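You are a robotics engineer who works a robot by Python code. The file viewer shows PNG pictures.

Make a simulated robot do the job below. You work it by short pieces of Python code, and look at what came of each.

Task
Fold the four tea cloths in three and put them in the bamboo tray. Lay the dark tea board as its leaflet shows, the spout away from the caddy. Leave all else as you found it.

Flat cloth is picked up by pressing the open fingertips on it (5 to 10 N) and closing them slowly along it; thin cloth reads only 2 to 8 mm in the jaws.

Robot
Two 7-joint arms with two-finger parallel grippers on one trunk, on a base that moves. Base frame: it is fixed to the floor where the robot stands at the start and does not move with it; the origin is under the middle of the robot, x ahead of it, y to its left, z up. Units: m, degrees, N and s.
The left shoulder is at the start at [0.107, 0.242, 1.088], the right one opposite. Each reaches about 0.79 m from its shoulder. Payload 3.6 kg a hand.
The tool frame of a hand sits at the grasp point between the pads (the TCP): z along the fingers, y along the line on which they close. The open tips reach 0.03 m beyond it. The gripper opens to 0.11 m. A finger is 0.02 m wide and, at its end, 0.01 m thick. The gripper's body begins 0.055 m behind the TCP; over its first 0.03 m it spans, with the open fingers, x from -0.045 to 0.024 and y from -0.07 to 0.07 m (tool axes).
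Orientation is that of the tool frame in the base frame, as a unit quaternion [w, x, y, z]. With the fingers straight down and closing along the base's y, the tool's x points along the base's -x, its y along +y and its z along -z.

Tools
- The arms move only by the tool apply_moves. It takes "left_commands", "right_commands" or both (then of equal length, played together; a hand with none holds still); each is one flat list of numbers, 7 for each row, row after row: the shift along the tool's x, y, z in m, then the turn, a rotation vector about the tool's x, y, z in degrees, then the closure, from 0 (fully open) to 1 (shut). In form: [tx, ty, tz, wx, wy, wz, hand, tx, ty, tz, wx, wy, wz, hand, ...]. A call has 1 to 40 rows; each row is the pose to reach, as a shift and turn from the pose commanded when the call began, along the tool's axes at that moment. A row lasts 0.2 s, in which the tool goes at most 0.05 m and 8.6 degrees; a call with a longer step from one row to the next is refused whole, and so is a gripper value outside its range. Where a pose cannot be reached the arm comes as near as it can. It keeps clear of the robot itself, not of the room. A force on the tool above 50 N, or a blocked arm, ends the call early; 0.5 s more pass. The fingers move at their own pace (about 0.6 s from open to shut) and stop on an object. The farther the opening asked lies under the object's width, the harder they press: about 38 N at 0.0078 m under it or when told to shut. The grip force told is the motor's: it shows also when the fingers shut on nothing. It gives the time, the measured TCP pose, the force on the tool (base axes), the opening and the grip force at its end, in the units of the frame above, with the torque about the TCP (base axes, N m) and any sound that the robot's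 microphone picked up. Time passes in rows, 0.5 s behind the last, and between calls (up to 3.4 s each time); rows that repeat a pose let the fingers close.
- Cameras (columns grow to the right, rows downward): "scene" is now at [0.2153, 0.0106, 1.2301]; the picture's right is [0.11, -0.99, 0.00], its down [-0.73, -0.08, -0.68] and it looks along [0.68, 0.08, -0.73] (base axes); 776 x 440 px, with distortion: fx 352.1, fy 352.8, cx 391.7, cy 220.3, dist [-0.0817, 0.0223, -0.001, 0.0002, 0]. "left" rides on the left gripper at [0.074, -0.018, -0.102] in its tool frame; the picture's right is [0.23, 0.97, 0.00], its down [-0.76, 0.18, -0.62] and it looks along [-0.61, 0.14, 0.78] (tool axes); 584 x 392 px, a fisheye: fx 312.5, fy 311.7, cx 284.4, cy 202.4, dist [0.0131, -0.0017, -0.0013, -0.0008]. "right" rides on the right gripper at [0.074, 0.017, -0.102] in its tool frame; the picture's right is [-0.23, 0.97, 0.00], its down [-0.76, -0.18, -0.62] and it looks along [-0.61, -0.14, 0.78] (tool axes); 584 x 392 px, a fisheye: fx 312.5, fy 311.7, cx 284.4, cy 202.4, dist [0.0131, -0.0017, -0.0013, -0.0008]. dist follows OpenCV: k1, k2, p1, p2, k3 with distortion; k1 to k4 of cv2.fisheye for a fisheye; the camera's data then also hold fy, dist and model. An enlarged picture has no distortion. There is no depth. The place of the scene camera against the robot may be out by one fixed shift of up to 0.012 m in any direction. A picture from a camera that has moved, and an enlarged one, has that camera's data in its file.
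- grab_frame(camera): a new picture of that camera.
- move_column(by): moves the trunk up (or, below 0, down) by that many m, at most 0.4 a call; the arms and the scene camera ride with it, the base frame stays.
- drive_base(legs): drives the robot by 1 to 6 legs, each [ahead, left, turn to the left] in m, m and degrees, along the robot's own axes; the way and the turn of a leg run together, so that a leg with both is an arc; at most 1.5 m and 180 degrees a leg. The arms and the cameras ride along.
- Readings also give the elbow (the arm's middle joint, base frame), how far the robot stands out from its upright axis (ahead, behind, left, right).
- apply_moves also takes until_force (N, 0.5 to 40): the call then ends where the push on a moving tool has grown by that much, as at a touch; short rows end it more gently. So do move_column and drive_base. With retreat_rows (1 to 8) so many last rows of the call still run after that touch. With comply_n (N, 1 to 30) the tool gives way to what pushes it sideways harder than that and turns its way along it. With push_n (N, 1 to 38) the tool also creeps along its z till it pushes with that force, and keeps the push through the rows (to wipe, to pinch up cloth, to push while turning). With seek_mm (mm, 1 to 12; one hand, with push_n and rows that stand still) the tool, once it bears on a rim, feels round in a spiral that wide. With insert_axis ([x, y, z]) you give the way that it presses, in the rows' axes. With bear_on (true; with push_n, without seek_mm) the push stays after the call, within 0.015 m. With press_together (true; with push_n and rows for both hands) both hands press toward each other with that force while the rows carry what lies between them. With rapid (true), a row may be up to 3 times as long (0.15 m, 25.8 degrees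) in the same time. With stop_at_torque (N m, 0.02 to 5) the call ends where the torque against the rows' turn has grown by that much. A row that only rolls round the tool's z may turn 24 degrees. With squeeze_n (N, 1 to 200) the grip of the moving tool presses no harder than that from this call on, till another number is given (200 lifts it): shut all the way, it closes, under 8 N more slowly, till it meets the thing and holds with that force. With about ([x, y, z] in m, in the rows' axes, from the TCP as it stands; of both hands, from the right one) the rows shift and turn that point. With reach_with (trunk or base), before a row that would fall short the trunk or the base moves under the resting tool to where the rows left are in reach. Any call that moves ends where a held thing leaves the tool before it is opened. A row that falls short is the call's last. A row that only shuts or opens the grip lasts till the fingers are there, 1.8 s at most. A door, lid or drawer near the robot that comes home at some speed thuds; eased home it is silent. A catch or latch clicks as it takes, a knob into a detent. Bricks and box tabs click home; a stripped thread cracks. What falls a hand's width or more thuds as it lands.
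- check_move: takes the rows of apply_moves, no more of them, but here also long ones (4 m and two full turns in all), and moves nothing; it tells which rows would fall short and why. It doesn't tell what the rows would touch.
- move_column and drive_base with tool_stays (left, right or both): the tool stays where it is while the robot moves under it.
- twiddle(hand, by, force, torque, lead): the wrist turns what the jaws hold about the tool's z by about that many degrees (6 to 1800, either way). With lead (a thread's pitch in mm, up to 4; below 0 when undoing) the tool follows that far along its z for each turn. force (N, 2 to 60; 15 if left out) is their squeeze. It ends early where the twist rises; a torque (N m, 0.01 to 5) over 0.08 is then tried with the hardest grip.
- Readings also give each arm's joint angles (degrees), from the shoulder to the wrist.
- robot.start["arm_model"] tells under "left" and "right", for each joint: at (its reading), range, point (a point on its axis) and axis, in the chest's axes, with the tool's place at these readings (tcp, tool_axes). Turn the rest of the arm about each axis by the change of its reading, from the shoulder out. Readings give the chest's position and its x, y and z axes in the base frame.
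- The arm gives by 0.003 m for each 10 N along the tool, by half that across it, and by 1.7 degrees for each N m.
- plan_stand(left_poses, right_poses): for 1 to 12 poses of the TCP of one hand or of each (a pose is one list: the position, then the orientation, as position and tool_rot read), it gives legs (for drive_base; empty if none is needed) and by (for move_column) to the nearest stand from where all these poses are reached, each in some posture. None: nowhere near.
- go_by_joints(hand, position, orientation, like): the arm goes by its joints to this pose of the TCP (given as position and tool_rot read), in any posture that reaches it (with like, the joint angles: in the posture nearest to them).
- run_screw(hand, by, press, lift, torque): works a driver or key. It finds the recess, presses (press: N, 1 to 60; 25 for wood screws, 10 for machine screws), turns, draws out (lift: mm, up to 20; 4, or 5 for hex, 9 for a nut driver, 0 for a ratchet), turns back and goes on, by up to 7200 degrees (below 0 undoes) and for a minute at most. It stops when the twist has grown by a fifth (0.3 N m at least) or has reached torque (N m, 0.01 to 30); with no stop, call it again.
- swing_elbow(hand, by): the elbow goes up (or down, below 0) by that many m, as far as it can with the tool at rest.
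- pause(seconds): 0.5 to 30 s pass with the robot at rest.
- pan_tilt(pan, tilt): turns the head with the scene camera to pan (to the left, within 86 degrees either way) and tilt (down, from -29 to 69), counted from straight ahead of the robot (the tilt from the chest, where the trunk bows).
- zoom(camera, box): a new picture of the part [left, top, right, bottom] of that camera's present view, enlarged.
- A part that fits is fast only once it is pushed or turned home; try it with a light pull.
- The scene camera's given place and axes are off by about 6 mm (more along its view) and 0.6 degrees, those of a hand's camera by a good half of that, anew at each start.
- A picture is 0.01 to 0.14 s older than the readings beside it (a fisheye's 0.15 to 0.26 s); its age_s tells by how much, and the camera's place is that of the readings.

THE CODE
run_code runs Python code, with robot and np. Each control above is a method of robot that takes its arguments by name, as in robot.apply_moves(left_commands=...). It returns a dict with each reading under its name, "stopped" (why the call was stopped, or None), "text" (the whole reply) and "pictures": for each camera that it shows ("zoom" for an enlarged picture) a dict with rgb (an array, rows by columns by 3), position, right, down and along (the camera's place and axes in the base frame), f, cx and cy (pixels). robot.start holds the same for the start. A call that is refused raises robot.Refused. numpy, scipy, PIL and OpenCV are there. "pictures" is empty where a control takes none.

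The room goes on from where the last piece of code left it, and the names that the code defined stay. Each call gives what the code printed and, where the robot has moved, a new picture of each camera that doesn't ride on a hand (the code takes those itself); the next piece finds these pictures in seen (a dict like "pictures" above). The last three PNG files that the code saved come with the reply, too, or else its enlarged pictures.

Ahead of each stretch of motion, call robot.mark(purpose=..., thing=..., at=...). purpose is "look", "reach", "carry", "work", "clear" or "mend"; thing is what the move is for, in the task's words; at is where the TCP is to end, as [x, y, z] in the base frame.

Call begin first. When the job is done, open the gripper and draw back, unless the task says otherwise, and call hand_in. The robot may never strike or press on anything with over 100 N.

Request:
begin()

```text
The code runs in /workdir/runs/start0.
t: 0.0
left_position: [0.3883, 0.604, 1.0751]
left_tool_rot: [0.0, -0.004, 1.0, -0.003]
left_wrist_force: [0.0, 0.0, 0.0]
left_ft_torque: [0.0, 0.0, 0.0]
left_opening: 0.11
left_finger_force: 0.0
left_joint angles: [123.0, 10.2, 75.5, 81.8, 25.8, 129.9, 37.1]
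left_elbow: [0.3909, 0.3251, 1.1928]
right_position: [0.488, -0.498, 0.9762]
right_tool_rot: [-0.003, 0.002, 1.0, -0.001]
right_wrist_force: [0.0, 0.0, 0.0]
right_ft_torque: [0.0, 0.0, 0.0]
right_opening: 0.11
right_finger_force: 0.1
right_joint angles: [104.8, -8.3, 76.5, 90.1, -43.8, -130.2, -34.6]
right_elbow: [0.4201, -0.2251, 1.0978]
trunk travel left (down, up): [-0.206, 0.557]
robot x, y, heading: [0.001, -0.0005, 0.0]
stands out: [0.55, 0.28, 0.67, 0.57]
chest position: [0.0886, -0.0, 1.0927]
chest axes: [[0.9695, 0.0, -0.2449], [0.0, 1.0, -0.0001], [0.2449, 0.0001, 0.9695]]
head pan, tilt: [6.6, 47.1]
at 0 s; pictures: scene
```

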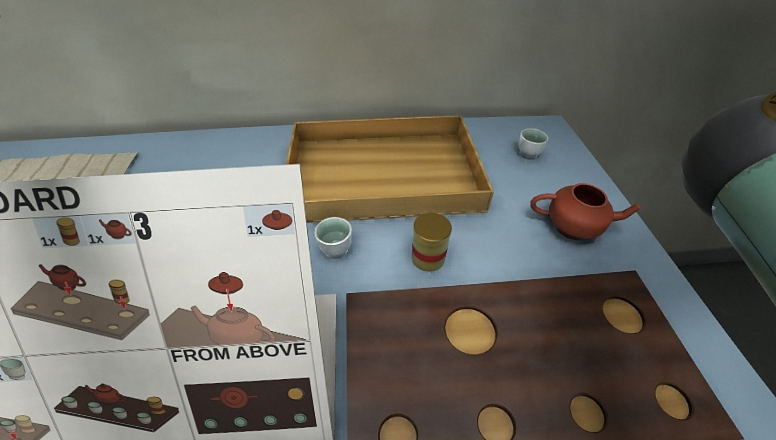

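```python
import numpy as np, cv2
from PIL import Image
print(robot.start.keys())
for k,v in robot.start.items():
    if k not in('pictures','text'): print(k,v)
for c in ['left','right']:
    r=robot.grab_frame(camera=c)
    p=r['pictures'][c]
    print({k:v for k,v in p.items() if k!='rgb'})
    Image.fromarray(p['rgb']).save(f'{c}0.png')
print({k:v for k,v in robot.start['pictures']['scene'].items() if k!='rgb'})
```

```text
dict_keys(['stopped', 'text', 't', 'left_position', 'left_tool_rot', 'left_wrist_force', 'left_ft_torque', 'left_opening', 'left_finger_force', 'left_joint angles', 'left_elbow', 'right_position', 'right_tool_rot', 'right_wrist_force', 'right_ft_torque', 'right_opening', 'right_finger_force', 'right_joint angles', 'right_elbow', 'trunk travel left (down, up)', 'robot x, y, heading', 'stands out', 'chest position', 'chest axes', 'head pan, tilt', 'pictures', 'arm_model'])
stopped None
t 0.0
left_position [0.3883, 0.604, 1.0751]
left_tool_rot [0.0, -0.004, 1.0, -0.003]
left_wrist_force [0.0, 0.0, 0.0]
left_ft_torque [0.0, 0.0, 0.0]
left_opening 0.11
left_finger_force 0.0
left_joint angles [123.0, 10.2, 75.5, 81.8, 25.8, 129.9, 37.1]
left_elbow [0.3909, 0.3251, 1.1928]
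right_position [0.488, -0.498, 0.9762]
right_tool_rot [-0.003, 0.002, 1.0, -0.001]
right_wrist_force [0.0, 0.0, 0.0]
right_ft_torque [0.0, 0.0, 0.0]
right_opening 0.11
right_finger_force 0.1
right_joint angles [104.8, -8.3, 76.5, 90.1, -43.8, -130.2, -34.6]
right_elbow [0.4201, -0.2251, 1.0978]
trunk travel left (down, up) [-0.206, 0.557]
robot x, y, heading [0.001, -0.0005, 0.0]
stands out [0.55, 0.28, 0.67, 0.57]
chest position [0.0886, -0.0, 1.0927]
chest axes [[0.9695, 0.0, -0.2449], [0.0, 1.0, -0.0001], [0.2449, 0.0001, 0.9695]]
head pan, tilt [6.6, 47.1]
arm_model {'left': {'at': [122.95, 10.22, 75.53, 81.8, 25.84, 129.87, 37.14], 'range': [[-66.0, 170.0], [-23.0, 147.0], [-147.0, 147.0], [2.0, 144.0], [-164.0, 164.0], [-164.0, 164.0], [-172.0, 172.0]], 'point': [[0.0192, 0.1736, 0.0001], [0.0192, 0.2416, 0.0001], [0.0965, 0.2583, 0.0503], [0.2686, 0.3248, 0.1707], [0.2788, 0.4152, 0.2033], [0.2476, 0.6049, 0.2408], [0.2611, 0.6045, 0.1875]], 'axis': [[0.0, -1.0, -0.0001], [-0.5445, -0.0001, 0.8388], [-0.8254, -0.1775, -0.5359], [-0.49, -0.246, 0.8363], [0.1596, -0.9685, -0.1914], [-0.6254, -0.6911, 0.3622], [-0.245, 0.0061, 0.9695]], 'slides': [False, False, False, False, False, False, False], 'tcp': [0.2941, 0.6037, 0.0566], 'tool_axes': [[-0.9695, -0.0075, -0.245], [-0.0058, 1.0, -0.0077], [0.245, -0.0061, -0.9695]]}, 'right': {'at': [104.76, -8.33, 76.45, 90.12, -43.8, -130.22, -34.62], 'range': [[-66.0, 170.0], [-23.0, 147.0], [-147.0, 147.0], [2.0, 144.0], [-164.0, 164.0], [-164.0, 164.0], [-172.0, 172.0]], 'point': [[0.0192, -0.1737, 0.0001], [0.0192, -0.2418, 0.0001], [0.1088, -0.2282, 0.0238], [0.3199, -0.2246, 0.0866], [0.3547, -0.3091, 0.1181], [0.3692, -0.4976, 0.1694], [0.3825, -0.4977, 0.116]], 'axis': [[0.0, -1.0, -0.0001], [0.2554, 0.0001, -0.9668],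 [0.9566, 0.1449, 0.2527], [0.2811, -0.2317, -0.9313], [0.0744, -0.9622, 0.2619], [-0.3605, -0.7117, -0.6029], [0.2405, -0.0024, -0.9706]], 'slides': [False, False, False, False, False, False, False], 'tcp': [0.4149, -0.498, -0.015], 'tool_axes': [[-0.9706, 0.0042, -0.2405], [0.0046, 1.0, -0.0013], [0.2405, -0.0024, -0.9706]]}}
{'position': array([0.3138, 0.5853, 1.1776]), 'right': array([-0.2348,  0.972 , -0.0065]), 'down': array([0.7601, 0.1878, 0.6221]), 'along': array([ 0.6059,  0.1411, -0.7829]), 'f': 312.5, 'cx': 284.4, 'cy': 202.4, 'fy': 311.7, 'dist': array([ 0.0131, -0.0017, -0.0013, -0.0008]), 'model': 'fisheye', 'age_s': 0.215}
{'position': array([ 0.4142, -0.4805,  1.0785]), 'right': array([ 0.2309,  0.973 , -0.0039]), 'down': array([ 0.7639, -0.1787,  0.6202]), 'along': array([ 0.6027, -0.1462, -0.7844]), 'f': 312.5, 'cx': 284.4, 'cy': 202.4, 'fy': 311.7, 'dist': array([ 0.0131, -0.0017, -0.0013, -0.0008]), 'model': 'fisheye', 'age_s': 0.189}
{'position': array([0.2153, 0.0106, 1.2301]), 'right': array([ 0.1148, -0.9934,  0.    ]), 'down': array([-0.728 , -0.0841, -0.6804]), 'along': array([ 0.6759,  0.0781, -0.7329]), 'f': 352.1, 'cx': 391.7, 'cy': 220.3, 'fy': 352.8, 'dist': array([-0.0817,  0.0223, -0.001 ,  0.0002,  0.    ]), 'model': 'radial', 'age_s': 0.021}
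at 0 s; pictures: left0.png, right0.png
```

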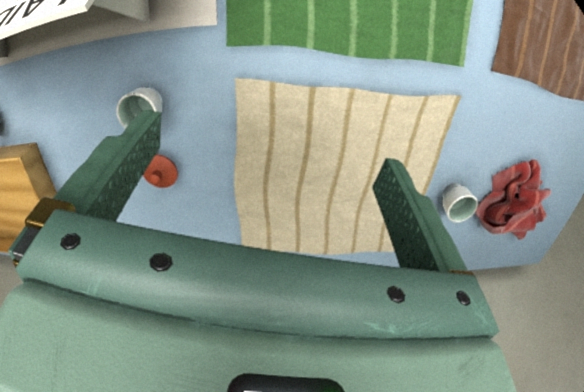

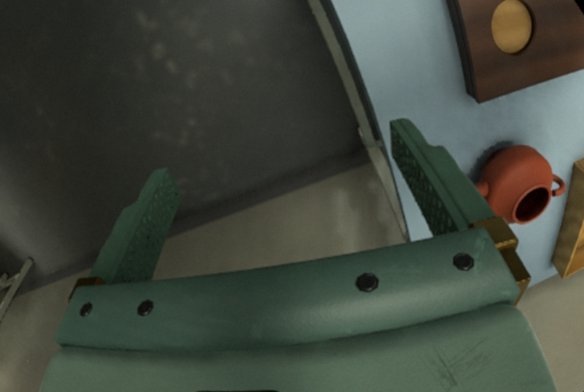

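```python
import pickle
PICS={}
def keep(name,p):
    PICS[name]=p
    Image.fromarray(p['rgb']).save(name+'.png')
keep('s0',robot.start['pictures']['scene'])
for c in ['left','right']:
    PICS[c+'0']=robot.grab_frame(camera=c)['pictures'][c]
robot.mark(purpose='look',thing='leaflet and tea cloths',at=[0.3883,0.604,1.0751])
r=robot.pan_tilt(pan=30,tilt=55)
print(r['text'])
keep('s1',robot.grab_frame(camera='scene')['pictures']['scene'])
```

```text
t: 1.3
left_position: [0.3881, 0.6039, 1.0755]
left_tool_rot: [-0.001, -0.004, 1.0, -0.003]
left_wrist_force: [-0.3, 0.2, 0.1]
left_ft_torque: [-0.02, -0.04, 0.0]
left_opening: 0.11
left_finger_force: 0.0
left_joint angles: [123.0, 10.2, 75.5, 81.8, 25.7, 129.9, 37.1]
left_elbow: [0.3909, 0.3251, 1.1928]
right_position: [0.4884, -0.498, 0.9761]
right_tool_rot: [-0.003, 0.002, 1.0, -0.001]
right_wrist_force: [0.2, 0.0, 0.0]
right_ft_torque: [0.0, 0.03, 0.01]
right_opening: 0.11
right_finger_force: 0.1
right_joint angles: [104.8, -8.3, 76.5, 90.0, -43.8, -130.2, -34.5]
right_elbow: [0.4201, -0.2251, 1.0978]
trunk travel left (down, up): [-0.206, 0.557]
robot x, y, heading: [0.001, -0.0005, 0.0]
stands out: [0.55, 0.28, 0.67, 0.57]
chest position: [0.0886, -0.0, 1.0927]
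chest axes: [[0.9695, 0.0, -0.2449], [0.0, 1.0, -0.0001], [0.2449, 0.0001, 0.9695]]
head pan, tilt: [30.0, 55.1]
at 1 s; pictures: scene, s0.png, s1.png
```

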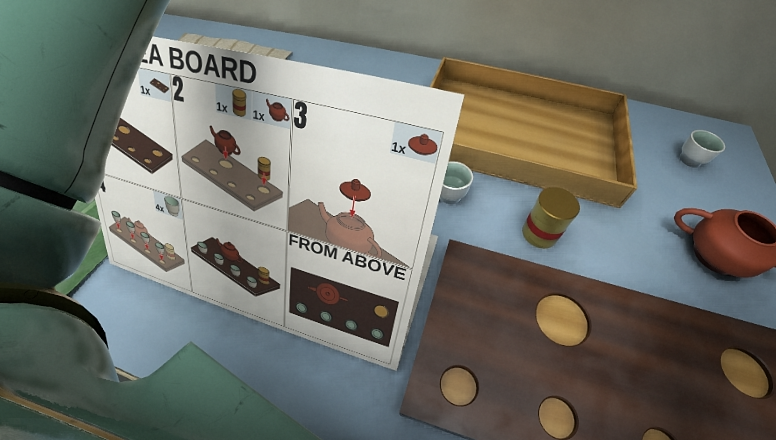

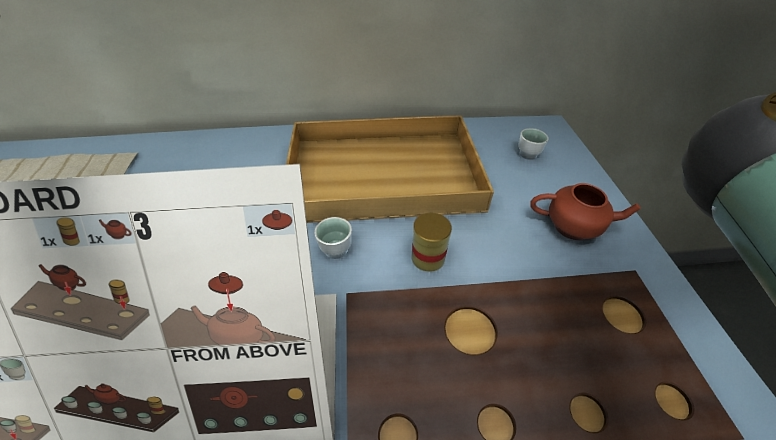

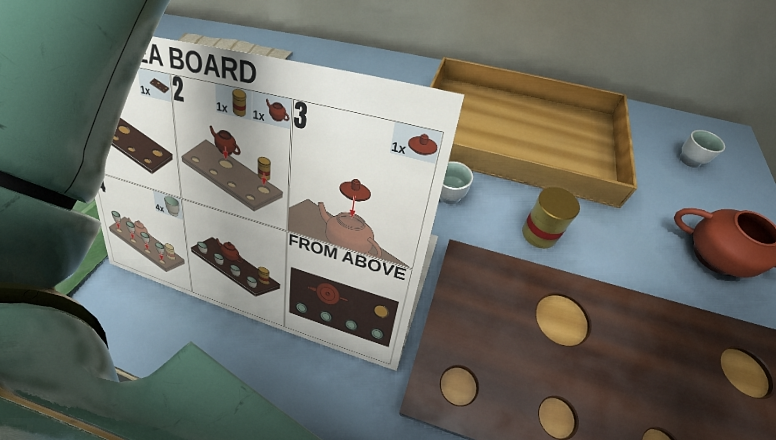

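```python
r=robot.zoom(camera='scene',box=[90,30,300,220]); keep('z1',r['pictures']['zoom'])
r=robot.zoom(camera='scene',box=[270,200,430,370]); keep('z2',r['pictures']['zoom'])
r=robot.zoom(camera='scene',box=[90,170,300,330]); keep('z3',r['pictures']['zoom'])
print(PICS['z1']['rgb'].shape,{k:v for k,v in PICS['z1'].items() if k!='rgb'})
```

```text
(443, 776, 3) {'position': array([0.1953, 0.0411, 1.218 ]), 'right': array([ 4.993e-01, -8.664e-01, -3.000e-04]), 'down': array([-0.7109, -0.4095, -0.5718]), 'along': array([ 0.4953,  0.2857, -0.8204]), 'f': 769.1, 'cx': 840.8, 'cy': 442.4, 'age_s': 0.026}
at 1 s; pictures: z1.png, z2.png, z3.png
```

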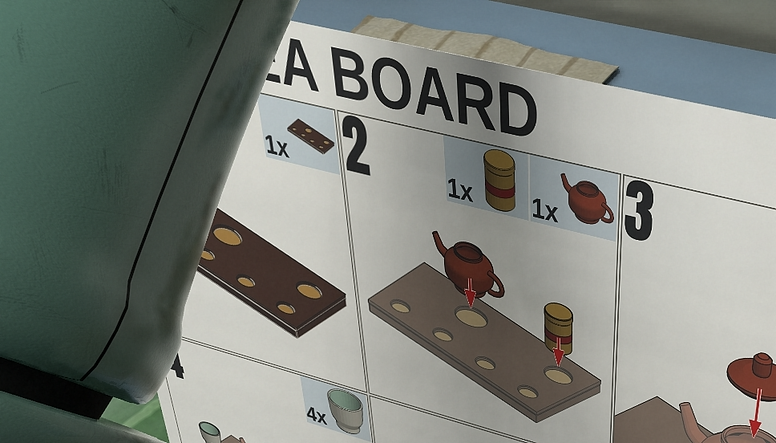

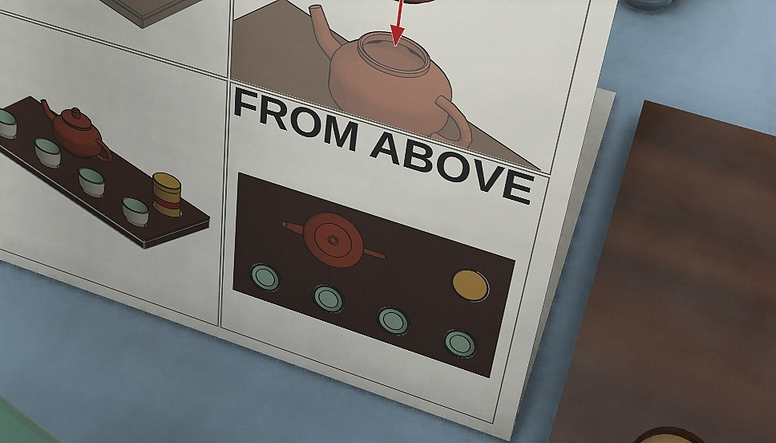

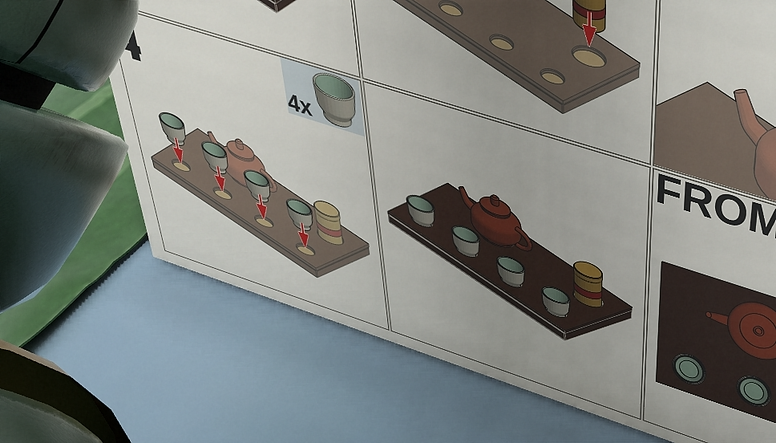

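```python
from scipy.spatial.transform import Rotation as Rot
def camR(p):
    R=np.stack([p['right'],p['down'],p['along']],1).astype(float)
    u,s,vt=np.linalg.svd(R); return u@vt
def ray(p,uv):
    uv=np.array(uv,float).reshape(-1,1,2)
    K=np.array([[p['f'],0,p['cx']],[0,p.get('fy',p['f']),p['cy']],[0,0,1]])
    if p.get('model')=='fisheye':
        n=cv2.fisheye.undistortPoints(uv,K,np.array(p['dist'],float))
    elif p.get('dist') is not None:
        n=cv2.undistortPointsIter(uv,K,np.array(p['dist'],float),None,None,(3,100,1e-9))
    else:
        n=cv2.undistortPoints(uv,K,None)
    n=n.reshape(-1,2); d=np.c_[n,np.ones(len(n))]@camR(p).T
    return d/np.linalg.norm(d,axis=1,keepdims=True)
def onz(p,uv,z):
    d=ray(p,uv); o=np.array(p['position'],float)
    P=o+d*((z-o[2])/d[:,2])[:,None]
    return P if len(P)>1 else P[0]
def proj(p,P):
    P=np.array(P,float).reshape(-1,3); c=(P-p['position'])@camR(p)
    K=np.array([[p['f'],0,p['cx']],[0,p.get('fy',p['f']),p['cy']],[0,0,1]])
    if p.get('model')=='fisheye':
        r=np.hypot(c[:,0],c[:,1])+1e-12; th=np.arctan2(r,c[:,2]); k=p['dist']
        td=th*(1+k[0]*th**2+k[1]*th**4+k[2]*th**6+k[3]*th**8)
        return np.c_[K[0,0]*td*c[:,0]/r+K[0,2],K[1,1]*td*c[:,1]/r+K[1,2]]
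    x=c[:,0]/c[:,2]; y=c[:,1]/c[:,2]
    if p.get('dist') is not None:
        k1,k2,p1,p2,k3=p['dist']; r2=x*x+y*y; g=1+k1*r2+k2*r2**2+k3*r2**3
        x,y=x*g+2*p1*x*y+p2*(r2+2*x*x), y*g+p1*(r2+2*y*y)+2*p2*x*y
        bad=(r2>4)|(c[:,2]<=0); x=np.where(bad,-1e3,x); y=np.where(bad,-1e3,y)
    else:
        bad=(c[:,2]<=0); x=np.where(bad,-1e3,x); y=np.where(bad,-1e3,y)
    return np.c_[K[0,0]*x+K[0,2],K[1,1]*y+K[1,2]]
def tri(obs):
    A=np.zeros((3,3));b=np.zeros(3);L=[]
    for p,uv in obs:
        d=ray(p,uv)[0];M=np.eye(3)-np.outer(d,d);A+=M;b+=M@p['position'];L.append((M,p['position']))
    X=np.linalg.solve(A,b); return X,[float(np.linalg.norm(M@(X-o))) for M,o in L]
def ortho(p,z,x0,x1,y0,y1,res=0.001,grid=0.05,name=None):
    # top view: up = +x, left = +y
    xs=np.arange(x1,x0,-res); ys=np.arange(y1,y0,-res)
    X,Y=np.meshgrid(xs,ys,indexing='ij')
    uv=proj(p,np.c_[X.ravel(),Y.ravel(),np.full(X.size,z)]).reshape(len(xs),len(ys),2).astype(np.float32)
    im=cv2.remap(np.ascontiguousarray(p['rgb']),uv[...,0],uv[...,1],cv2.INTER_CUBIC)
    if grid:
        ov=im.copy()
        for x in np.arange(np.ceil(x0/grid)*grid,x1,grid):
            v=int(round((x1-x)/res)); cv2.line(ov,(0,v),(len(ys),v),(255,255,0),1); cv2.putText(im,f'{x:.2f}',(2,v-2),0,0.4,(255,0,255),1);cv2.putText(ov,f'{x:.2f}',(2,v-2),0,0.4,(255,0,255),1)
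        for y in np.arange(np.ceil(y0/grid)*grid,y1,grid):
            u=int(round((y1-y)/res)); cv2.line(ov,(u,0),(u,len(xs)),(255,255,0),1); cv2.putText(im,f'{y:.2f}',(u+2,12),0,0.4,(255,0,255),1); cv2.putText(ov,f'{y:.2f}',(u+2,12),0,0.4,(255,0,255),1)
        im=cv2.addWeighted(im,0.7,ov,0.3,0)
    if name: Image.fromarray(im).save(name+'.png')
    return im
def big(p,name,s=2,box=None):
    im=p['rgb']
    if box: im=im[box[1]:box[3],box[0]:box[2]]
    Image.fromarray(cv2.resize(im,None,fx=s,fy=s,interpolation=cv2.INTER_CUBIC)).save(name+'.png')
np.set_printoptions(precision=4,suppress=True)
print(tri([(PICS['s0'],(635,271)),(PICS['right0'],(477,99))]))
print(tri([(PICS['s0'],(590,194)),(PICS['right0'],(531,204))]))
print(tri([(PICS['s0'],(622,316)),(PICS['right0'],(512,26))]))
print(tri([(PICS['s0'],(295,123)),(PICS['left0'],(10,270))]))
print(tri([(PICS['s0'],(138,152)),(PICS['left0'],(242,246))]))
big(PICS['left0'],'a',2)
r=robot.zoom(camera='left',box=[400,100,584,280]); keep('b',r['pictures']['zoom'])
```

```text
(array([ 0.5382, -0.3138,  0.8114]), [0.002226443660054234, 0.0022264436600544567])
(array([ 0.6457, -0.2535,  0.8622]), [0.00030024178861731894, 0.000300241788617297])
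(array([ 0.4635, -0.2717,  0.8096]), [0.0009050033091852511, 0.0009050033091852033])
(array([0.7076, 0.2263, 0.9433]), [0.02436659217320904, 0.024366592173208867])
(array([0.7272, 0.6033, 0.8047]), [0.008624566081498131, 0.008624566081497819])
at 1 s; pictures: a.png, b.png
```

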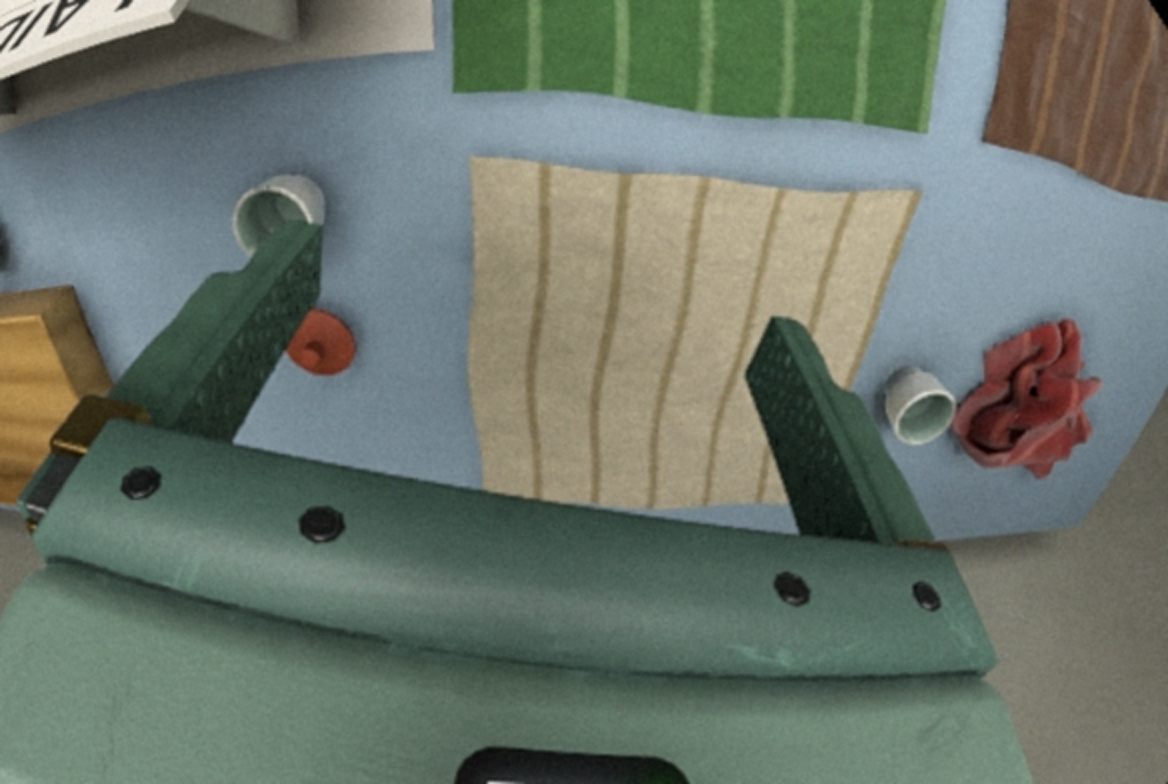

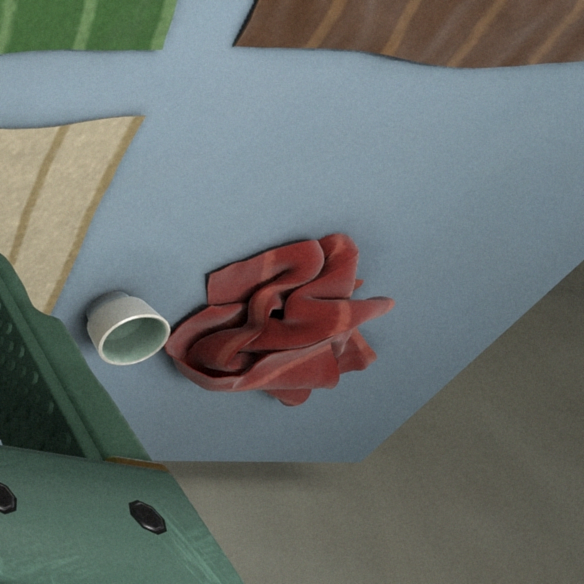

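```python
ortho(PICS['left0'],0.795,0.15,0.9,0.0,1.4,res=0.00125,grid=0.1,name='a')
ortho(PICS['s0'],0.795,0.15,0.95,-0.5,0.8,res=0.00125,grid=0.1,name='b')
ortho(PICS['s1'],0.795,0.1,0.95,-0.5,0.8,res=0.00125,grid=0.1,name='c')
```

```text
at 1 s; pictures: a.png, b.png, c.png
```

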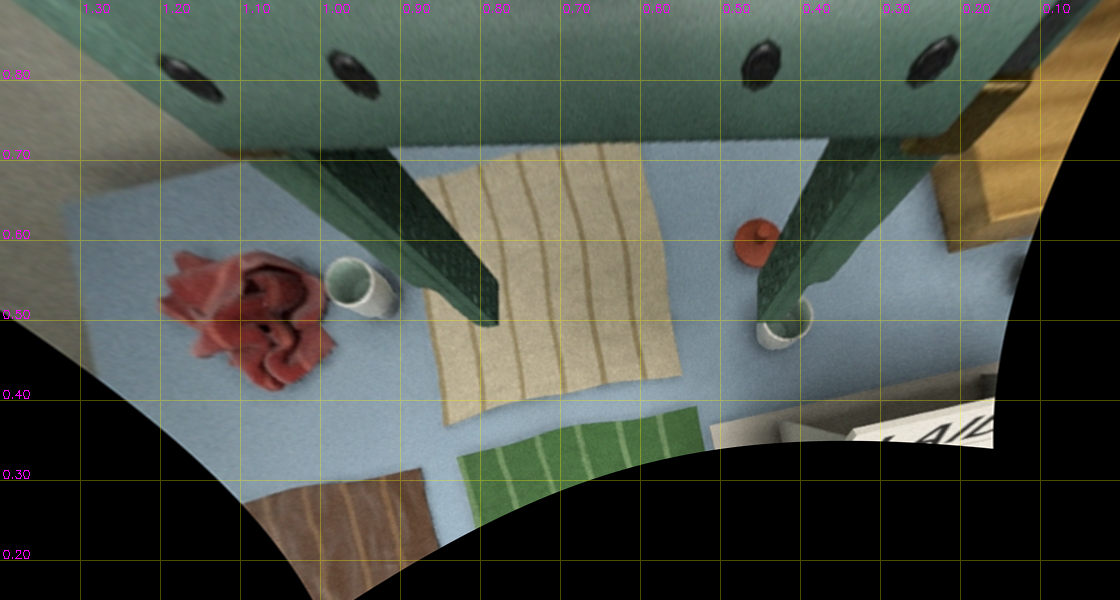

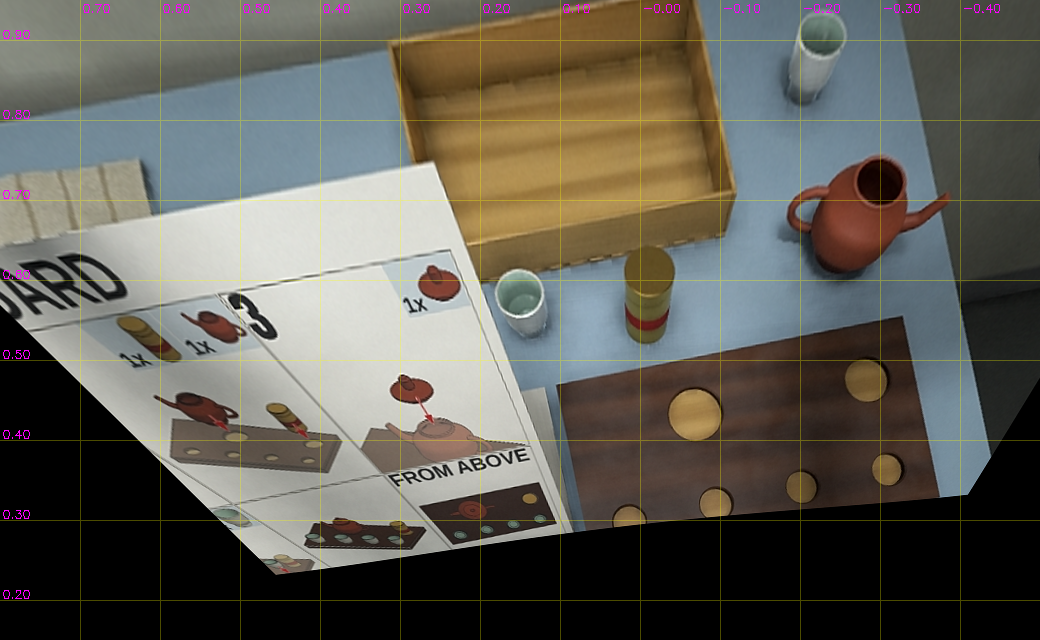

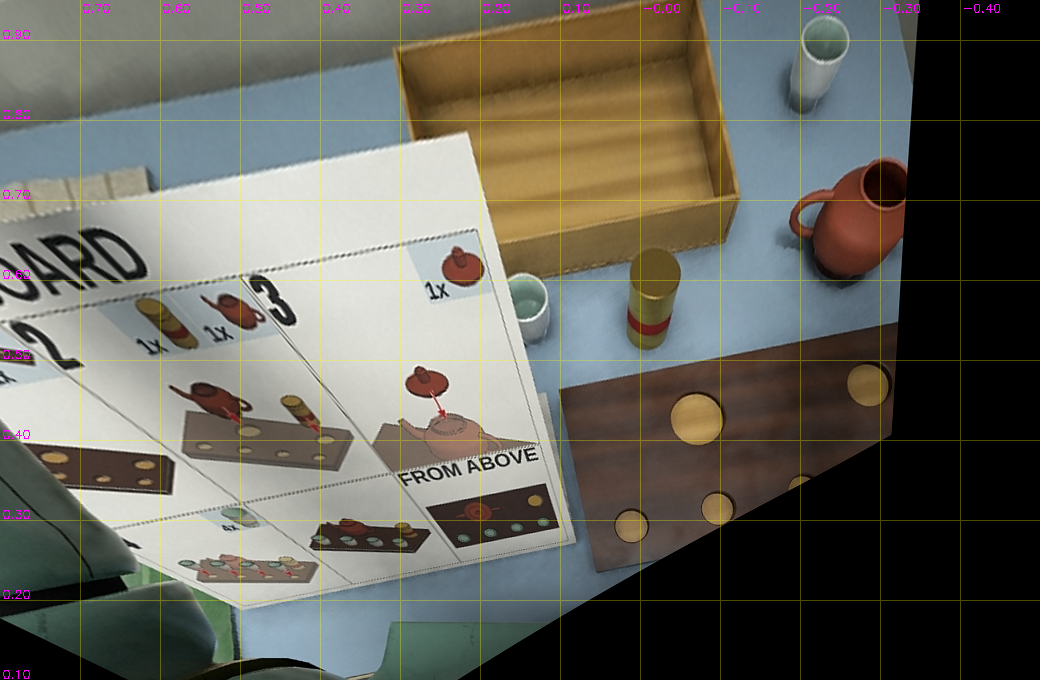

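```python
robot.mark(purpose='look',thing='table edge',at=[0.3883,0.604,1.0751])
r=robot.pan_tilt(pan=-15,tilt=69)
keep('s2',robot.grab_frame(camera='scene')['pictures']['scene'])
print(r['head pan, tilt'],{k:v for k,v in PICS['s2'].items() if k!='rgb'})
ortho(PICS['s2'],0.795,0.0,0.8,-0.6,0.6,res=0.00125,grid=0.1,name='c')
```

```text
[-14.9, 68.8] {'position': array([ 0.1844, -0.016 ,  1.2006]), 'right': array([-0.2572, -0.9664,  0.0002]), 'down': array([-0.901 ,  0.2397, -0.3617]), 'along': array([ 0.3495, -0.0932, -0.9323]), 'f': 352.1, 'cx': 391.7, 'cy': 220.3, 'fy': 352.8, 'dist': array([-0.0817,  0.0223, -0.001 ,  0.0002,  0.    ]), 'model': 'radial', 'age_s': 0.047}
at 3 s; pictures: scene, s2.png, c.png
```

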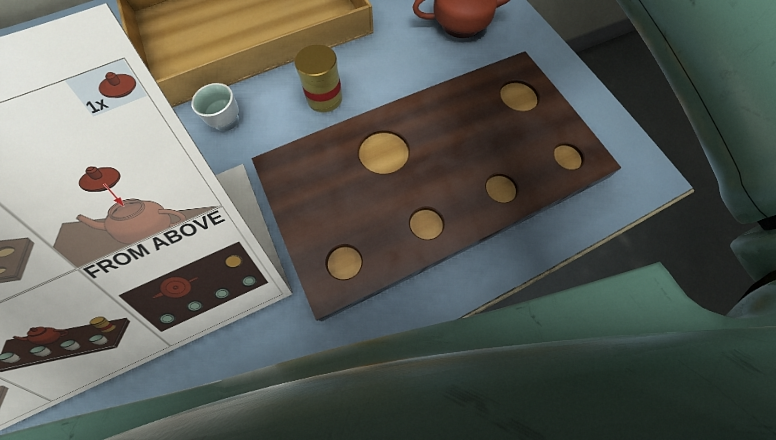

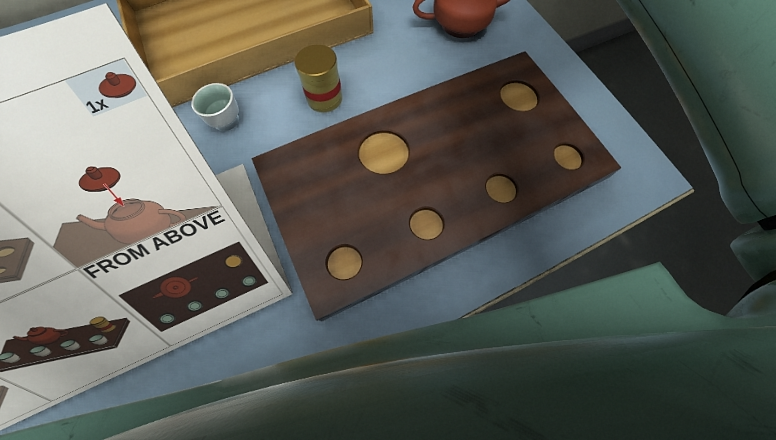

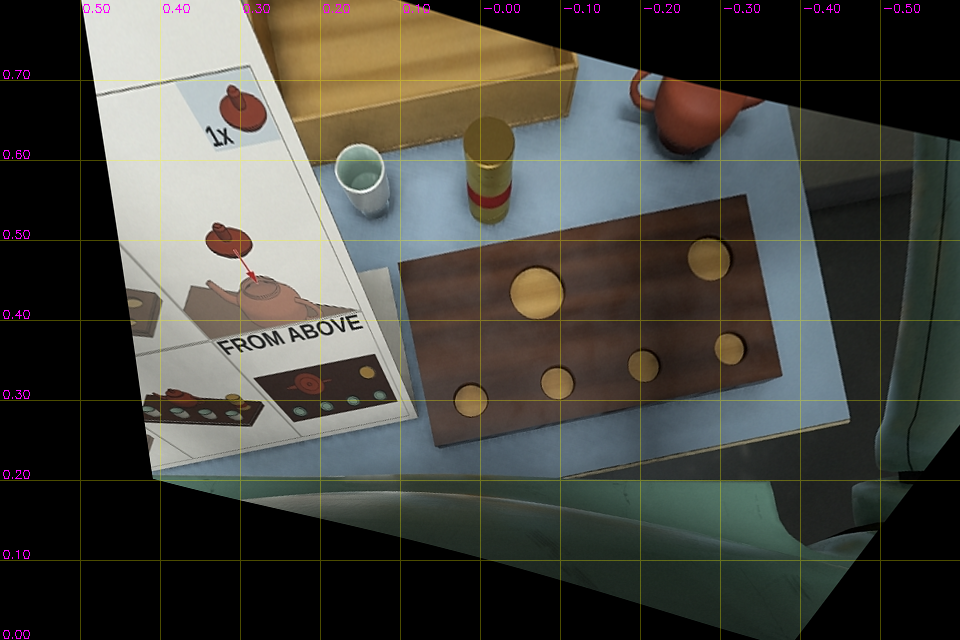

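```python
TH=np.radians(11.2)
RT=np.array([[np.cos(TH),-np.sin(TH),0],[np.sin(TH),np.cos(TH),0],[0,0,1]])
def T(P): return np.array(P,float)@RT      # base->table (u,v,z)
def B(P): return np.array(P,float)@RT.T    # table->base
def onplane(p,uv,n,d):
    r=ray(p,uv)[0]; o=p['position']; return o+r*(d-n@o)/(n@r)
for z in (0.785,0.795):
    print(z,'front',T(onz(PICS['s2'],[(692,189),(465,315)],z)),'right',T(onz(PICS['s2'],[(530,3)],z)),'back',T(onz(PICS['s0'],[(562,115),(0,141),(290,125)],z)))
    print('leaf bottom',T(onz(PICS['s1'],[(397,369),(109,266)],z)),'foot',T(onz(PICS['s1'],[(436,237)],z)))
bl=T(onz(PICS['s1'],[(397,369)],0.795))
print('leaf top',T(onplane(PICS['s0'],(300,165),RT[:,1],bl[1])),T(onplane(PICS['s1'],(463,94),RT[:,1],bl[1])),T(onplane(PICS['s2'],(108,4),RT[:,1],bl[1])))
print(tri([(PICS['s0'],(300,165)),(PICS['s1'],(463,94)),(PICS['s2'],(108,4))]))
print('tray',T(onz(PICS['s0'],[(492,211),(306,221)],0.795)),T(onz(PICS['s0'],[(493,192),(461,116),(294,123)],0.845)))
print(robot.check_move(left_commands=[0,0,0,0,0,0,0])['text'])
```

```text
0.785 front [[ 0.1809 -0.5161  0.785 ]
 [ 0.1799 -0.147   0.785 ]] right [ 0.5815 -0.519   0.785 ] back [[ 0.9438 -0.5119  0.785 ]
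 [ 0.9566  0.8499  0.785 ]
 [ 0.9468  0.1482  0.785 ]]
leaf bottom [[0.2864 0.0255 0.785 ]
 [0.2784 0.4588 0.785 ]] foot [0.478  0.0291 0.785 ]
0.795 front [[ 0.1809 -0.5049  0.795 ]
 [ 0.1798 -0.1448  0.795 ]] right [ 0.5718 -0.5078  0.795 ] back [[ 0.9274 -0.5011  0.795 ]
 [ 0.9399  0.8301  0.795 ]
 [ 0.9303  0.1442  0.795 ]]
leaf bottom [[0.2844 0.0249 0.795 ]
 [0.2766 0.4483 0.795 ]] foot [0.4716 0.0285 0.795 ]
leaf top [0.4456 0.0249 1.0517] [0.4341 0.0249 1.0562] [0.4543 0.0249 1.0468]
(array([0.4386, 0.1133, 1.0461]), [0.0007627174718908526, 0.0020914729257146144, 0.002054627057265386])
tray [[ 0.6238 -0.2396  0.795 ]
 [ 0.6259  0.0807  0.795 ]] [[ 0.6187 -0.2292  0.845 ]
 [ 0.8529 -0.2278  0.845 ]
 [ 0.8547  0.1167  0.845 ]]
every row is in reach
at 3 s; pictures: scene
```

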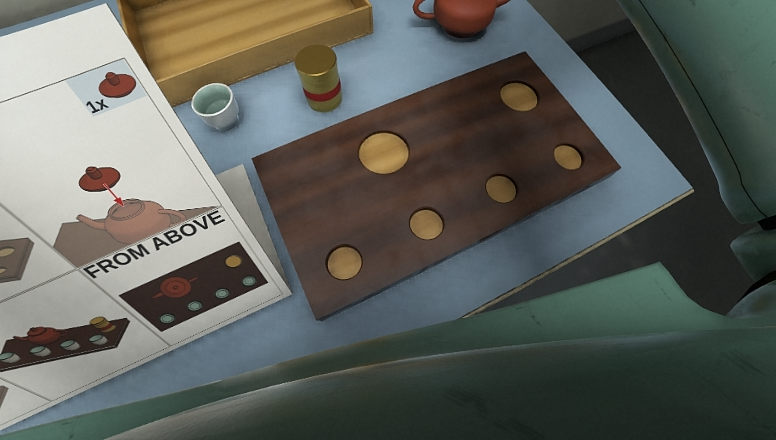

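```python
ST={}
def upd(r):
    global ST
    ST=dict(ST); ST.update({k:v for k,v in r.items() if k not in('pictures',)})
    return r
def brief(r):
    upd(r)
    print('t',r.get('t'),'stopped',r['stopped'])
    for h in('left','right'):
        if h+'_position' in r:
            print(' ',h,'T',T(r[h+'_position']),'F',r[h+'_wrist_force'],'open',r[h+'_opening'],'gf',r[h+'_finger_force'],'elbT',T(r[h+'_elbow']),'q',r[h+'_joint angles'])
    if 'robot x, y, heading' in r:
        b=r['robot x, y, heading']; print('  baseT',T([b[0],b[1],0])[:2],b[2],'chestT',T(r['chest position']),'travel',r['trunk travel left (down, up)'])
    extra=[l for l in r['text'].split('\n') if not any(l.startswith(k) for k in('t:','left_','right_','trunk travel','robot x','stands out','chest ','head pan'))]
    if extra: print('  ',extra)
robot.mark(purpose='reach',thing='tea cloths',at=[0.388,0.604,1.275])
r=robot.move_column(by=0.2); brief(r); print(r['chest axes'],r['stands out'])
r=robot.pan_tilt(pan=80,tilt=55); upd(r)
keep('s3',robot.grab_frame(camera='scene')['pictures']['scene'])
keep('left1',robot.grab_frame(camera='left')['pictures']['left'])
keep('right1',robot.grab_frame(camera='right')['pictures']['right'])
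```

```text
t 5.8 stopped None
  left T [0.4994 0.5168 1.2746] F [0.0, -0.2, -0.2] open 0.11 gf 0.0 elbT [0.3938 0.2686 1.3609] q [105.8, 13.3, 69.3, 68.3, 28.1, 144.3, 38.8]
  right T [ 0.3822 -0.5832  1.1753] F [0.0, -0.2, 0.1] open 0.11 gf 0.0 elbT [ 0.3038 -0.3087  1.315 ] q [97.7, -4.9, 81.0, 73.3, -47.6, -124.3, -25.1]
  baseT [ 0.0009 -0.0007] 0.0 chestT [ 0.0262 -0.0049  1.2915] travel [-0.406, 0.357]
[[0.9975, 0.0, -0.0711], [0.0, 1.0, -0.0001], [0.0711, 0.0001, 0.9975]] [0.54, 0.28, 0.67, 0.57]
at 8 s; pictures: scene, s3.png, left1.png, right1.png
```

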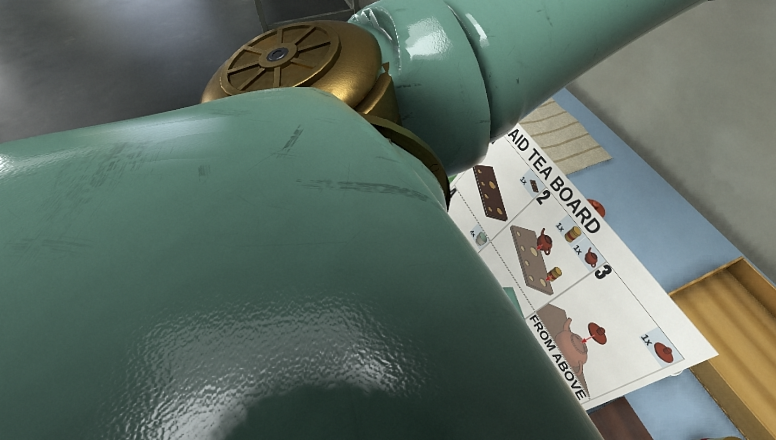

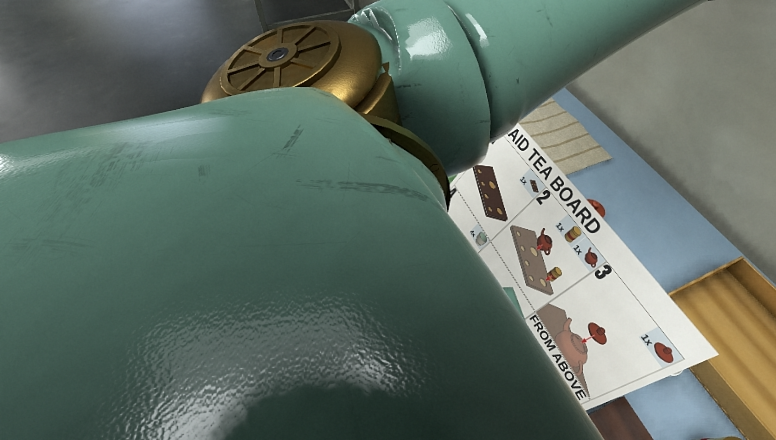

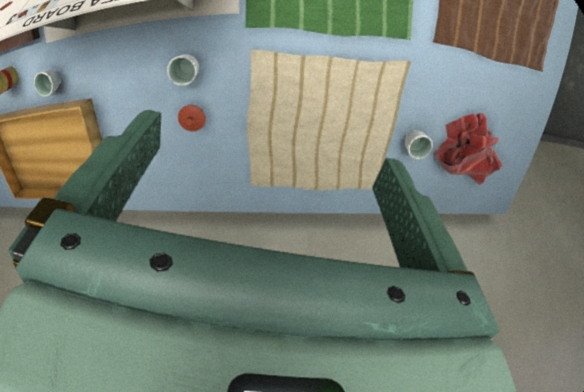

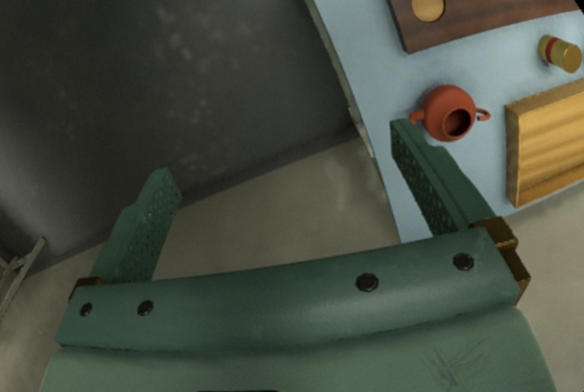

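```python
print(T(onz(PICS['s3'],[(262,25),(340,10),(100,120),(0,0),(200,50)],0.0)))
L0,L1=PICS['left0'],PICS['left1']
for a,b in [((236,78),(251,50)),((460,95),(410,60)),((227,46),(245,29)),((464,66),(411,39)),((493,71),(433,40)),((540,263),(500,212)),((216,24),(239,11))]:
    X,e=tri([(L0,a),(L1,b)]); print(T(X),e)
X,e=tri([(L1,(251,186)),(PICS['s0'],(138,152))]);print(T(X),e)
r=robot.zoom(camera='scene',box=[200,0,420,110]); keep('a',r['pictures']['zoom'])
r=robot.zoom(camera='left',box=[380,0,584,220]); keep('b',r['pictures']['zoom'])
```

```text
[[ 0.1356  3.2747  0.    ]
 [ 0.8258  3.2774  0.    ]
 [-1.0691  2.4395  0.    ]
 [-2.266   4.9291  0.    ]
 [-0.3874  3.069   0.    ]]
[0.532  0.4535 0.7876] [0.0003549603035825757, 0.0003549603035824526]
[0.5217 0.751  0.8049] [0.00047286515360600605, 0.0004728651536059954]
[0.4944 0.4388 0.7624] [5.9001297860568614e-05, 5.900129786057314e-05]
[0.4807 0.7454 0.8052] [0.000528025050948277, 0.0005280250509483183]
[0.4741 0.7827 0.8206] [0.0018152135503544076, 0.0018152135503544825]
[0.8572 1.1214 0.8277] [0.005796071162174722, 0.0057960711621746555]
[0.4569 0.4359 0.8182] [0.0016781946062867567, 0.0016781946062866978]
[0.8331 0.4507 0.8085] [0.004403551866270665, 0.004403551866270744]
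at 8 s; pictures: a.png, b.png
```

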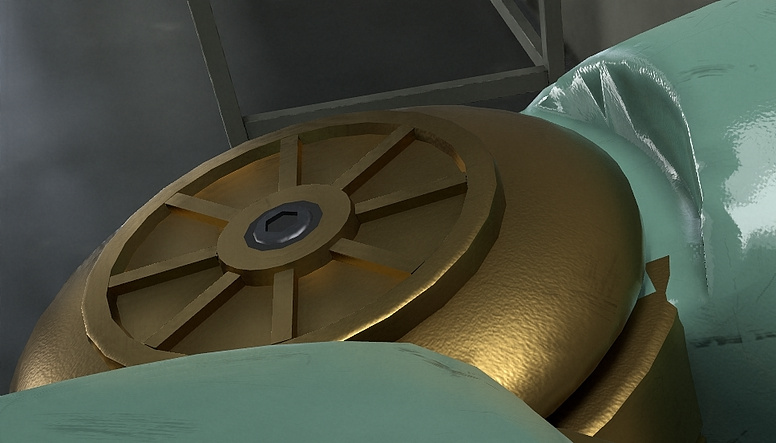

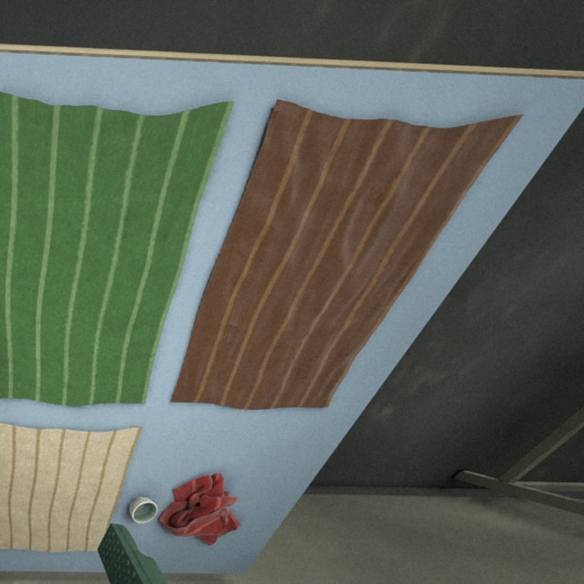

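```python
def leg_to(u,v,head=11.2):
    x,y,h=ST['robot x, y, heading']
    tgt=B([u,v,0])[:2]; d=tgt-np.array([x,y]); dth=np.radians(head-h)
    a=np.radians(h)+dth/2
    k=1 if abs(dth)<1e-6 else np.sin(dth/2)/(dth/2)
    l=np.array([[np.cos(a),np.sin(a)],[-np.sin(a),np.cos(a)]])@d/k
    return [float(l[0]),float(l[1]),float(head-h)]
def snap(name,cam='scene',save=True):
    p=robot.grab_frame(camera=cam)['pictures'][cam]; PICS[name]=p
    if save: Image.fromarray(p['rgb']).save(name+'.png')
    return p
def orthoT(p,z,u0,u1,v0,v1,res=0.001,grid=0.05,name=None):
    q=dict(p)
    for k in('position','right','down','along'): q[k]=T(p[k])
    return ortho(q,z,u0,u1,v0,v1,res,grid,name)
robot.mark(purpose='reach',thing='brown tea cloth',at=B([0.25,1.05,1.2]).tolist())
upd(robot.pan_tilt(pan=0,tilt=52))
r=robot.drive_base(legs=[leg_to(-0.14,0.90)]); brief(r)
p=snap('s4',save=False)
orthoT(p,0.795,0.1,1.0,0.2,1.3,res=0.001,grid=0.1,name='a');
```

```text
t 16.5 stopped None
  left T [0.2458 1.5064 1.2751] F [-0.3, -0.6, 0.3] open 0.11 gf 0.0 elbT [0.1921 1.2425 1.3619] q [105.9, 13.3, 69.4, 68.2, 28.0, 144.3, 38.8]
  right T [0.349  0.4052 1.1765] F [-0.1, 0.0, -0.2] open 0.11 gf 0.1 elbT [0.2179 0.6581 1.316 ] q [97.8, -4.9, 80.9, 73.3, -47.6, -124.3, -25.1]
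  baseT [-0.1428  0.9035] 11.3 chestT [-0.1147  0.9013  1.2919] travel [-0.405, 0.358]
at 16 s; pictures: scene, a.png
```

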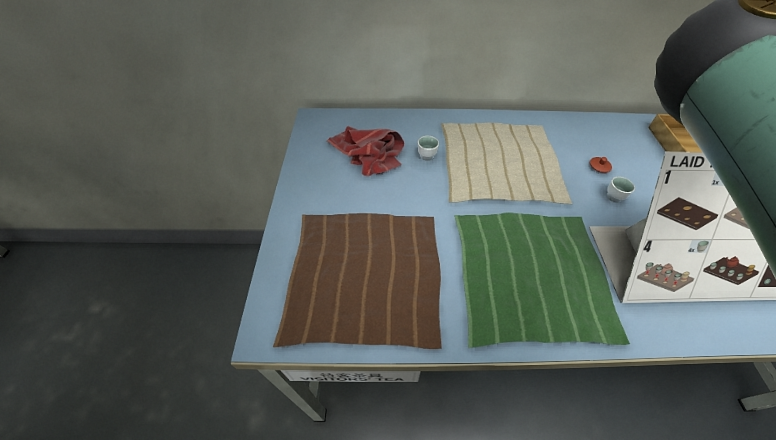

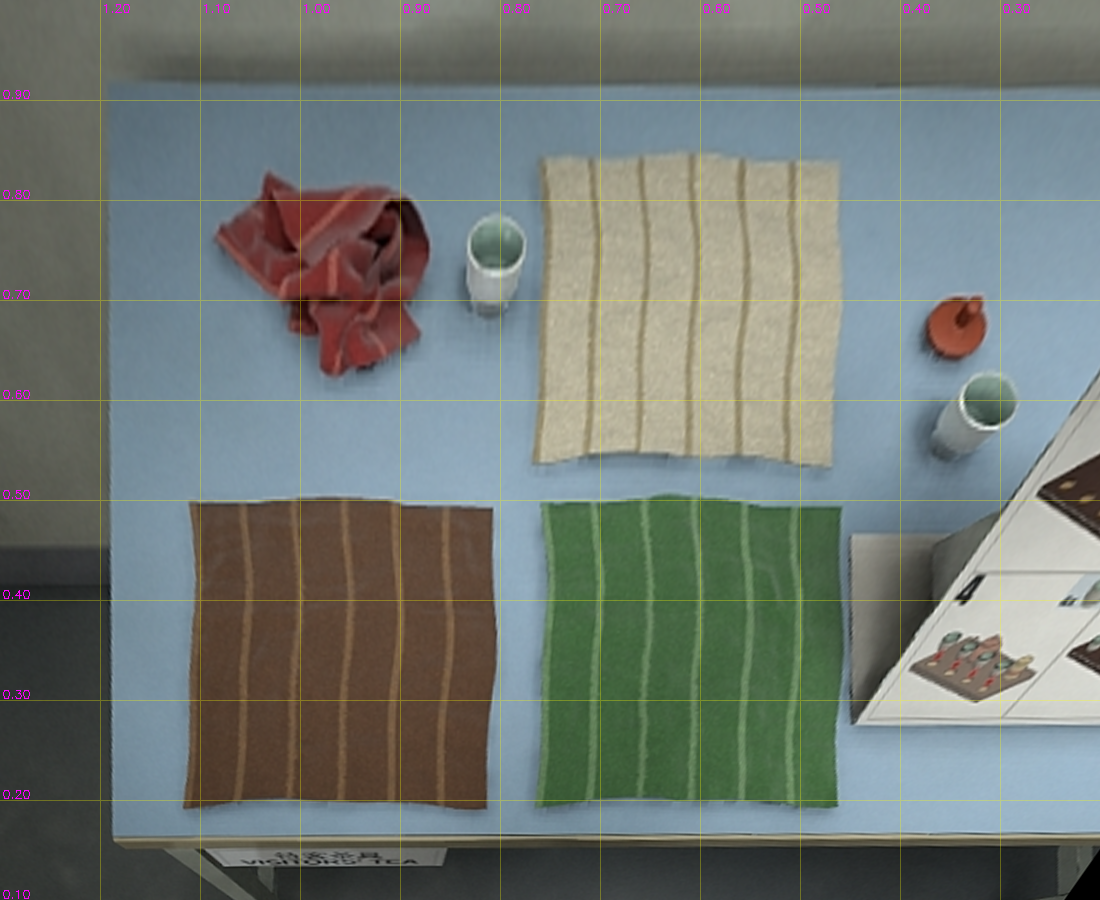

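```python
r=robot.zoom(camera='scene',box=[315,105,455,190]); keep('a',r['pictures']['zoom']); PICS['red0']=PICS['a']
r=robot.zoom(camera='scene',box=[220,200,480,430]); keep('b',r['pictures']['zoom']); PICS['brown0']=PICS['b']
r=robot.zoom(camera='scene',box=[560,130,776,430]); keep('c',r['pictures']['zoom'])
print(T(onz(PICS['s4'],[(320,420),(742,405),(776,400)],0.0)))
print(T(PICS['s4']['position']))
```

```text
[[ 0.1806  1.1626  0.    ]
 [ 0.2047 -0.444   0.    ]
 [ 0.2203 -0.5894  0.    ]]
[-0.0112  0.9016  1.426 ]
at 16 s; pictures: a.png, b.png, c.png
```

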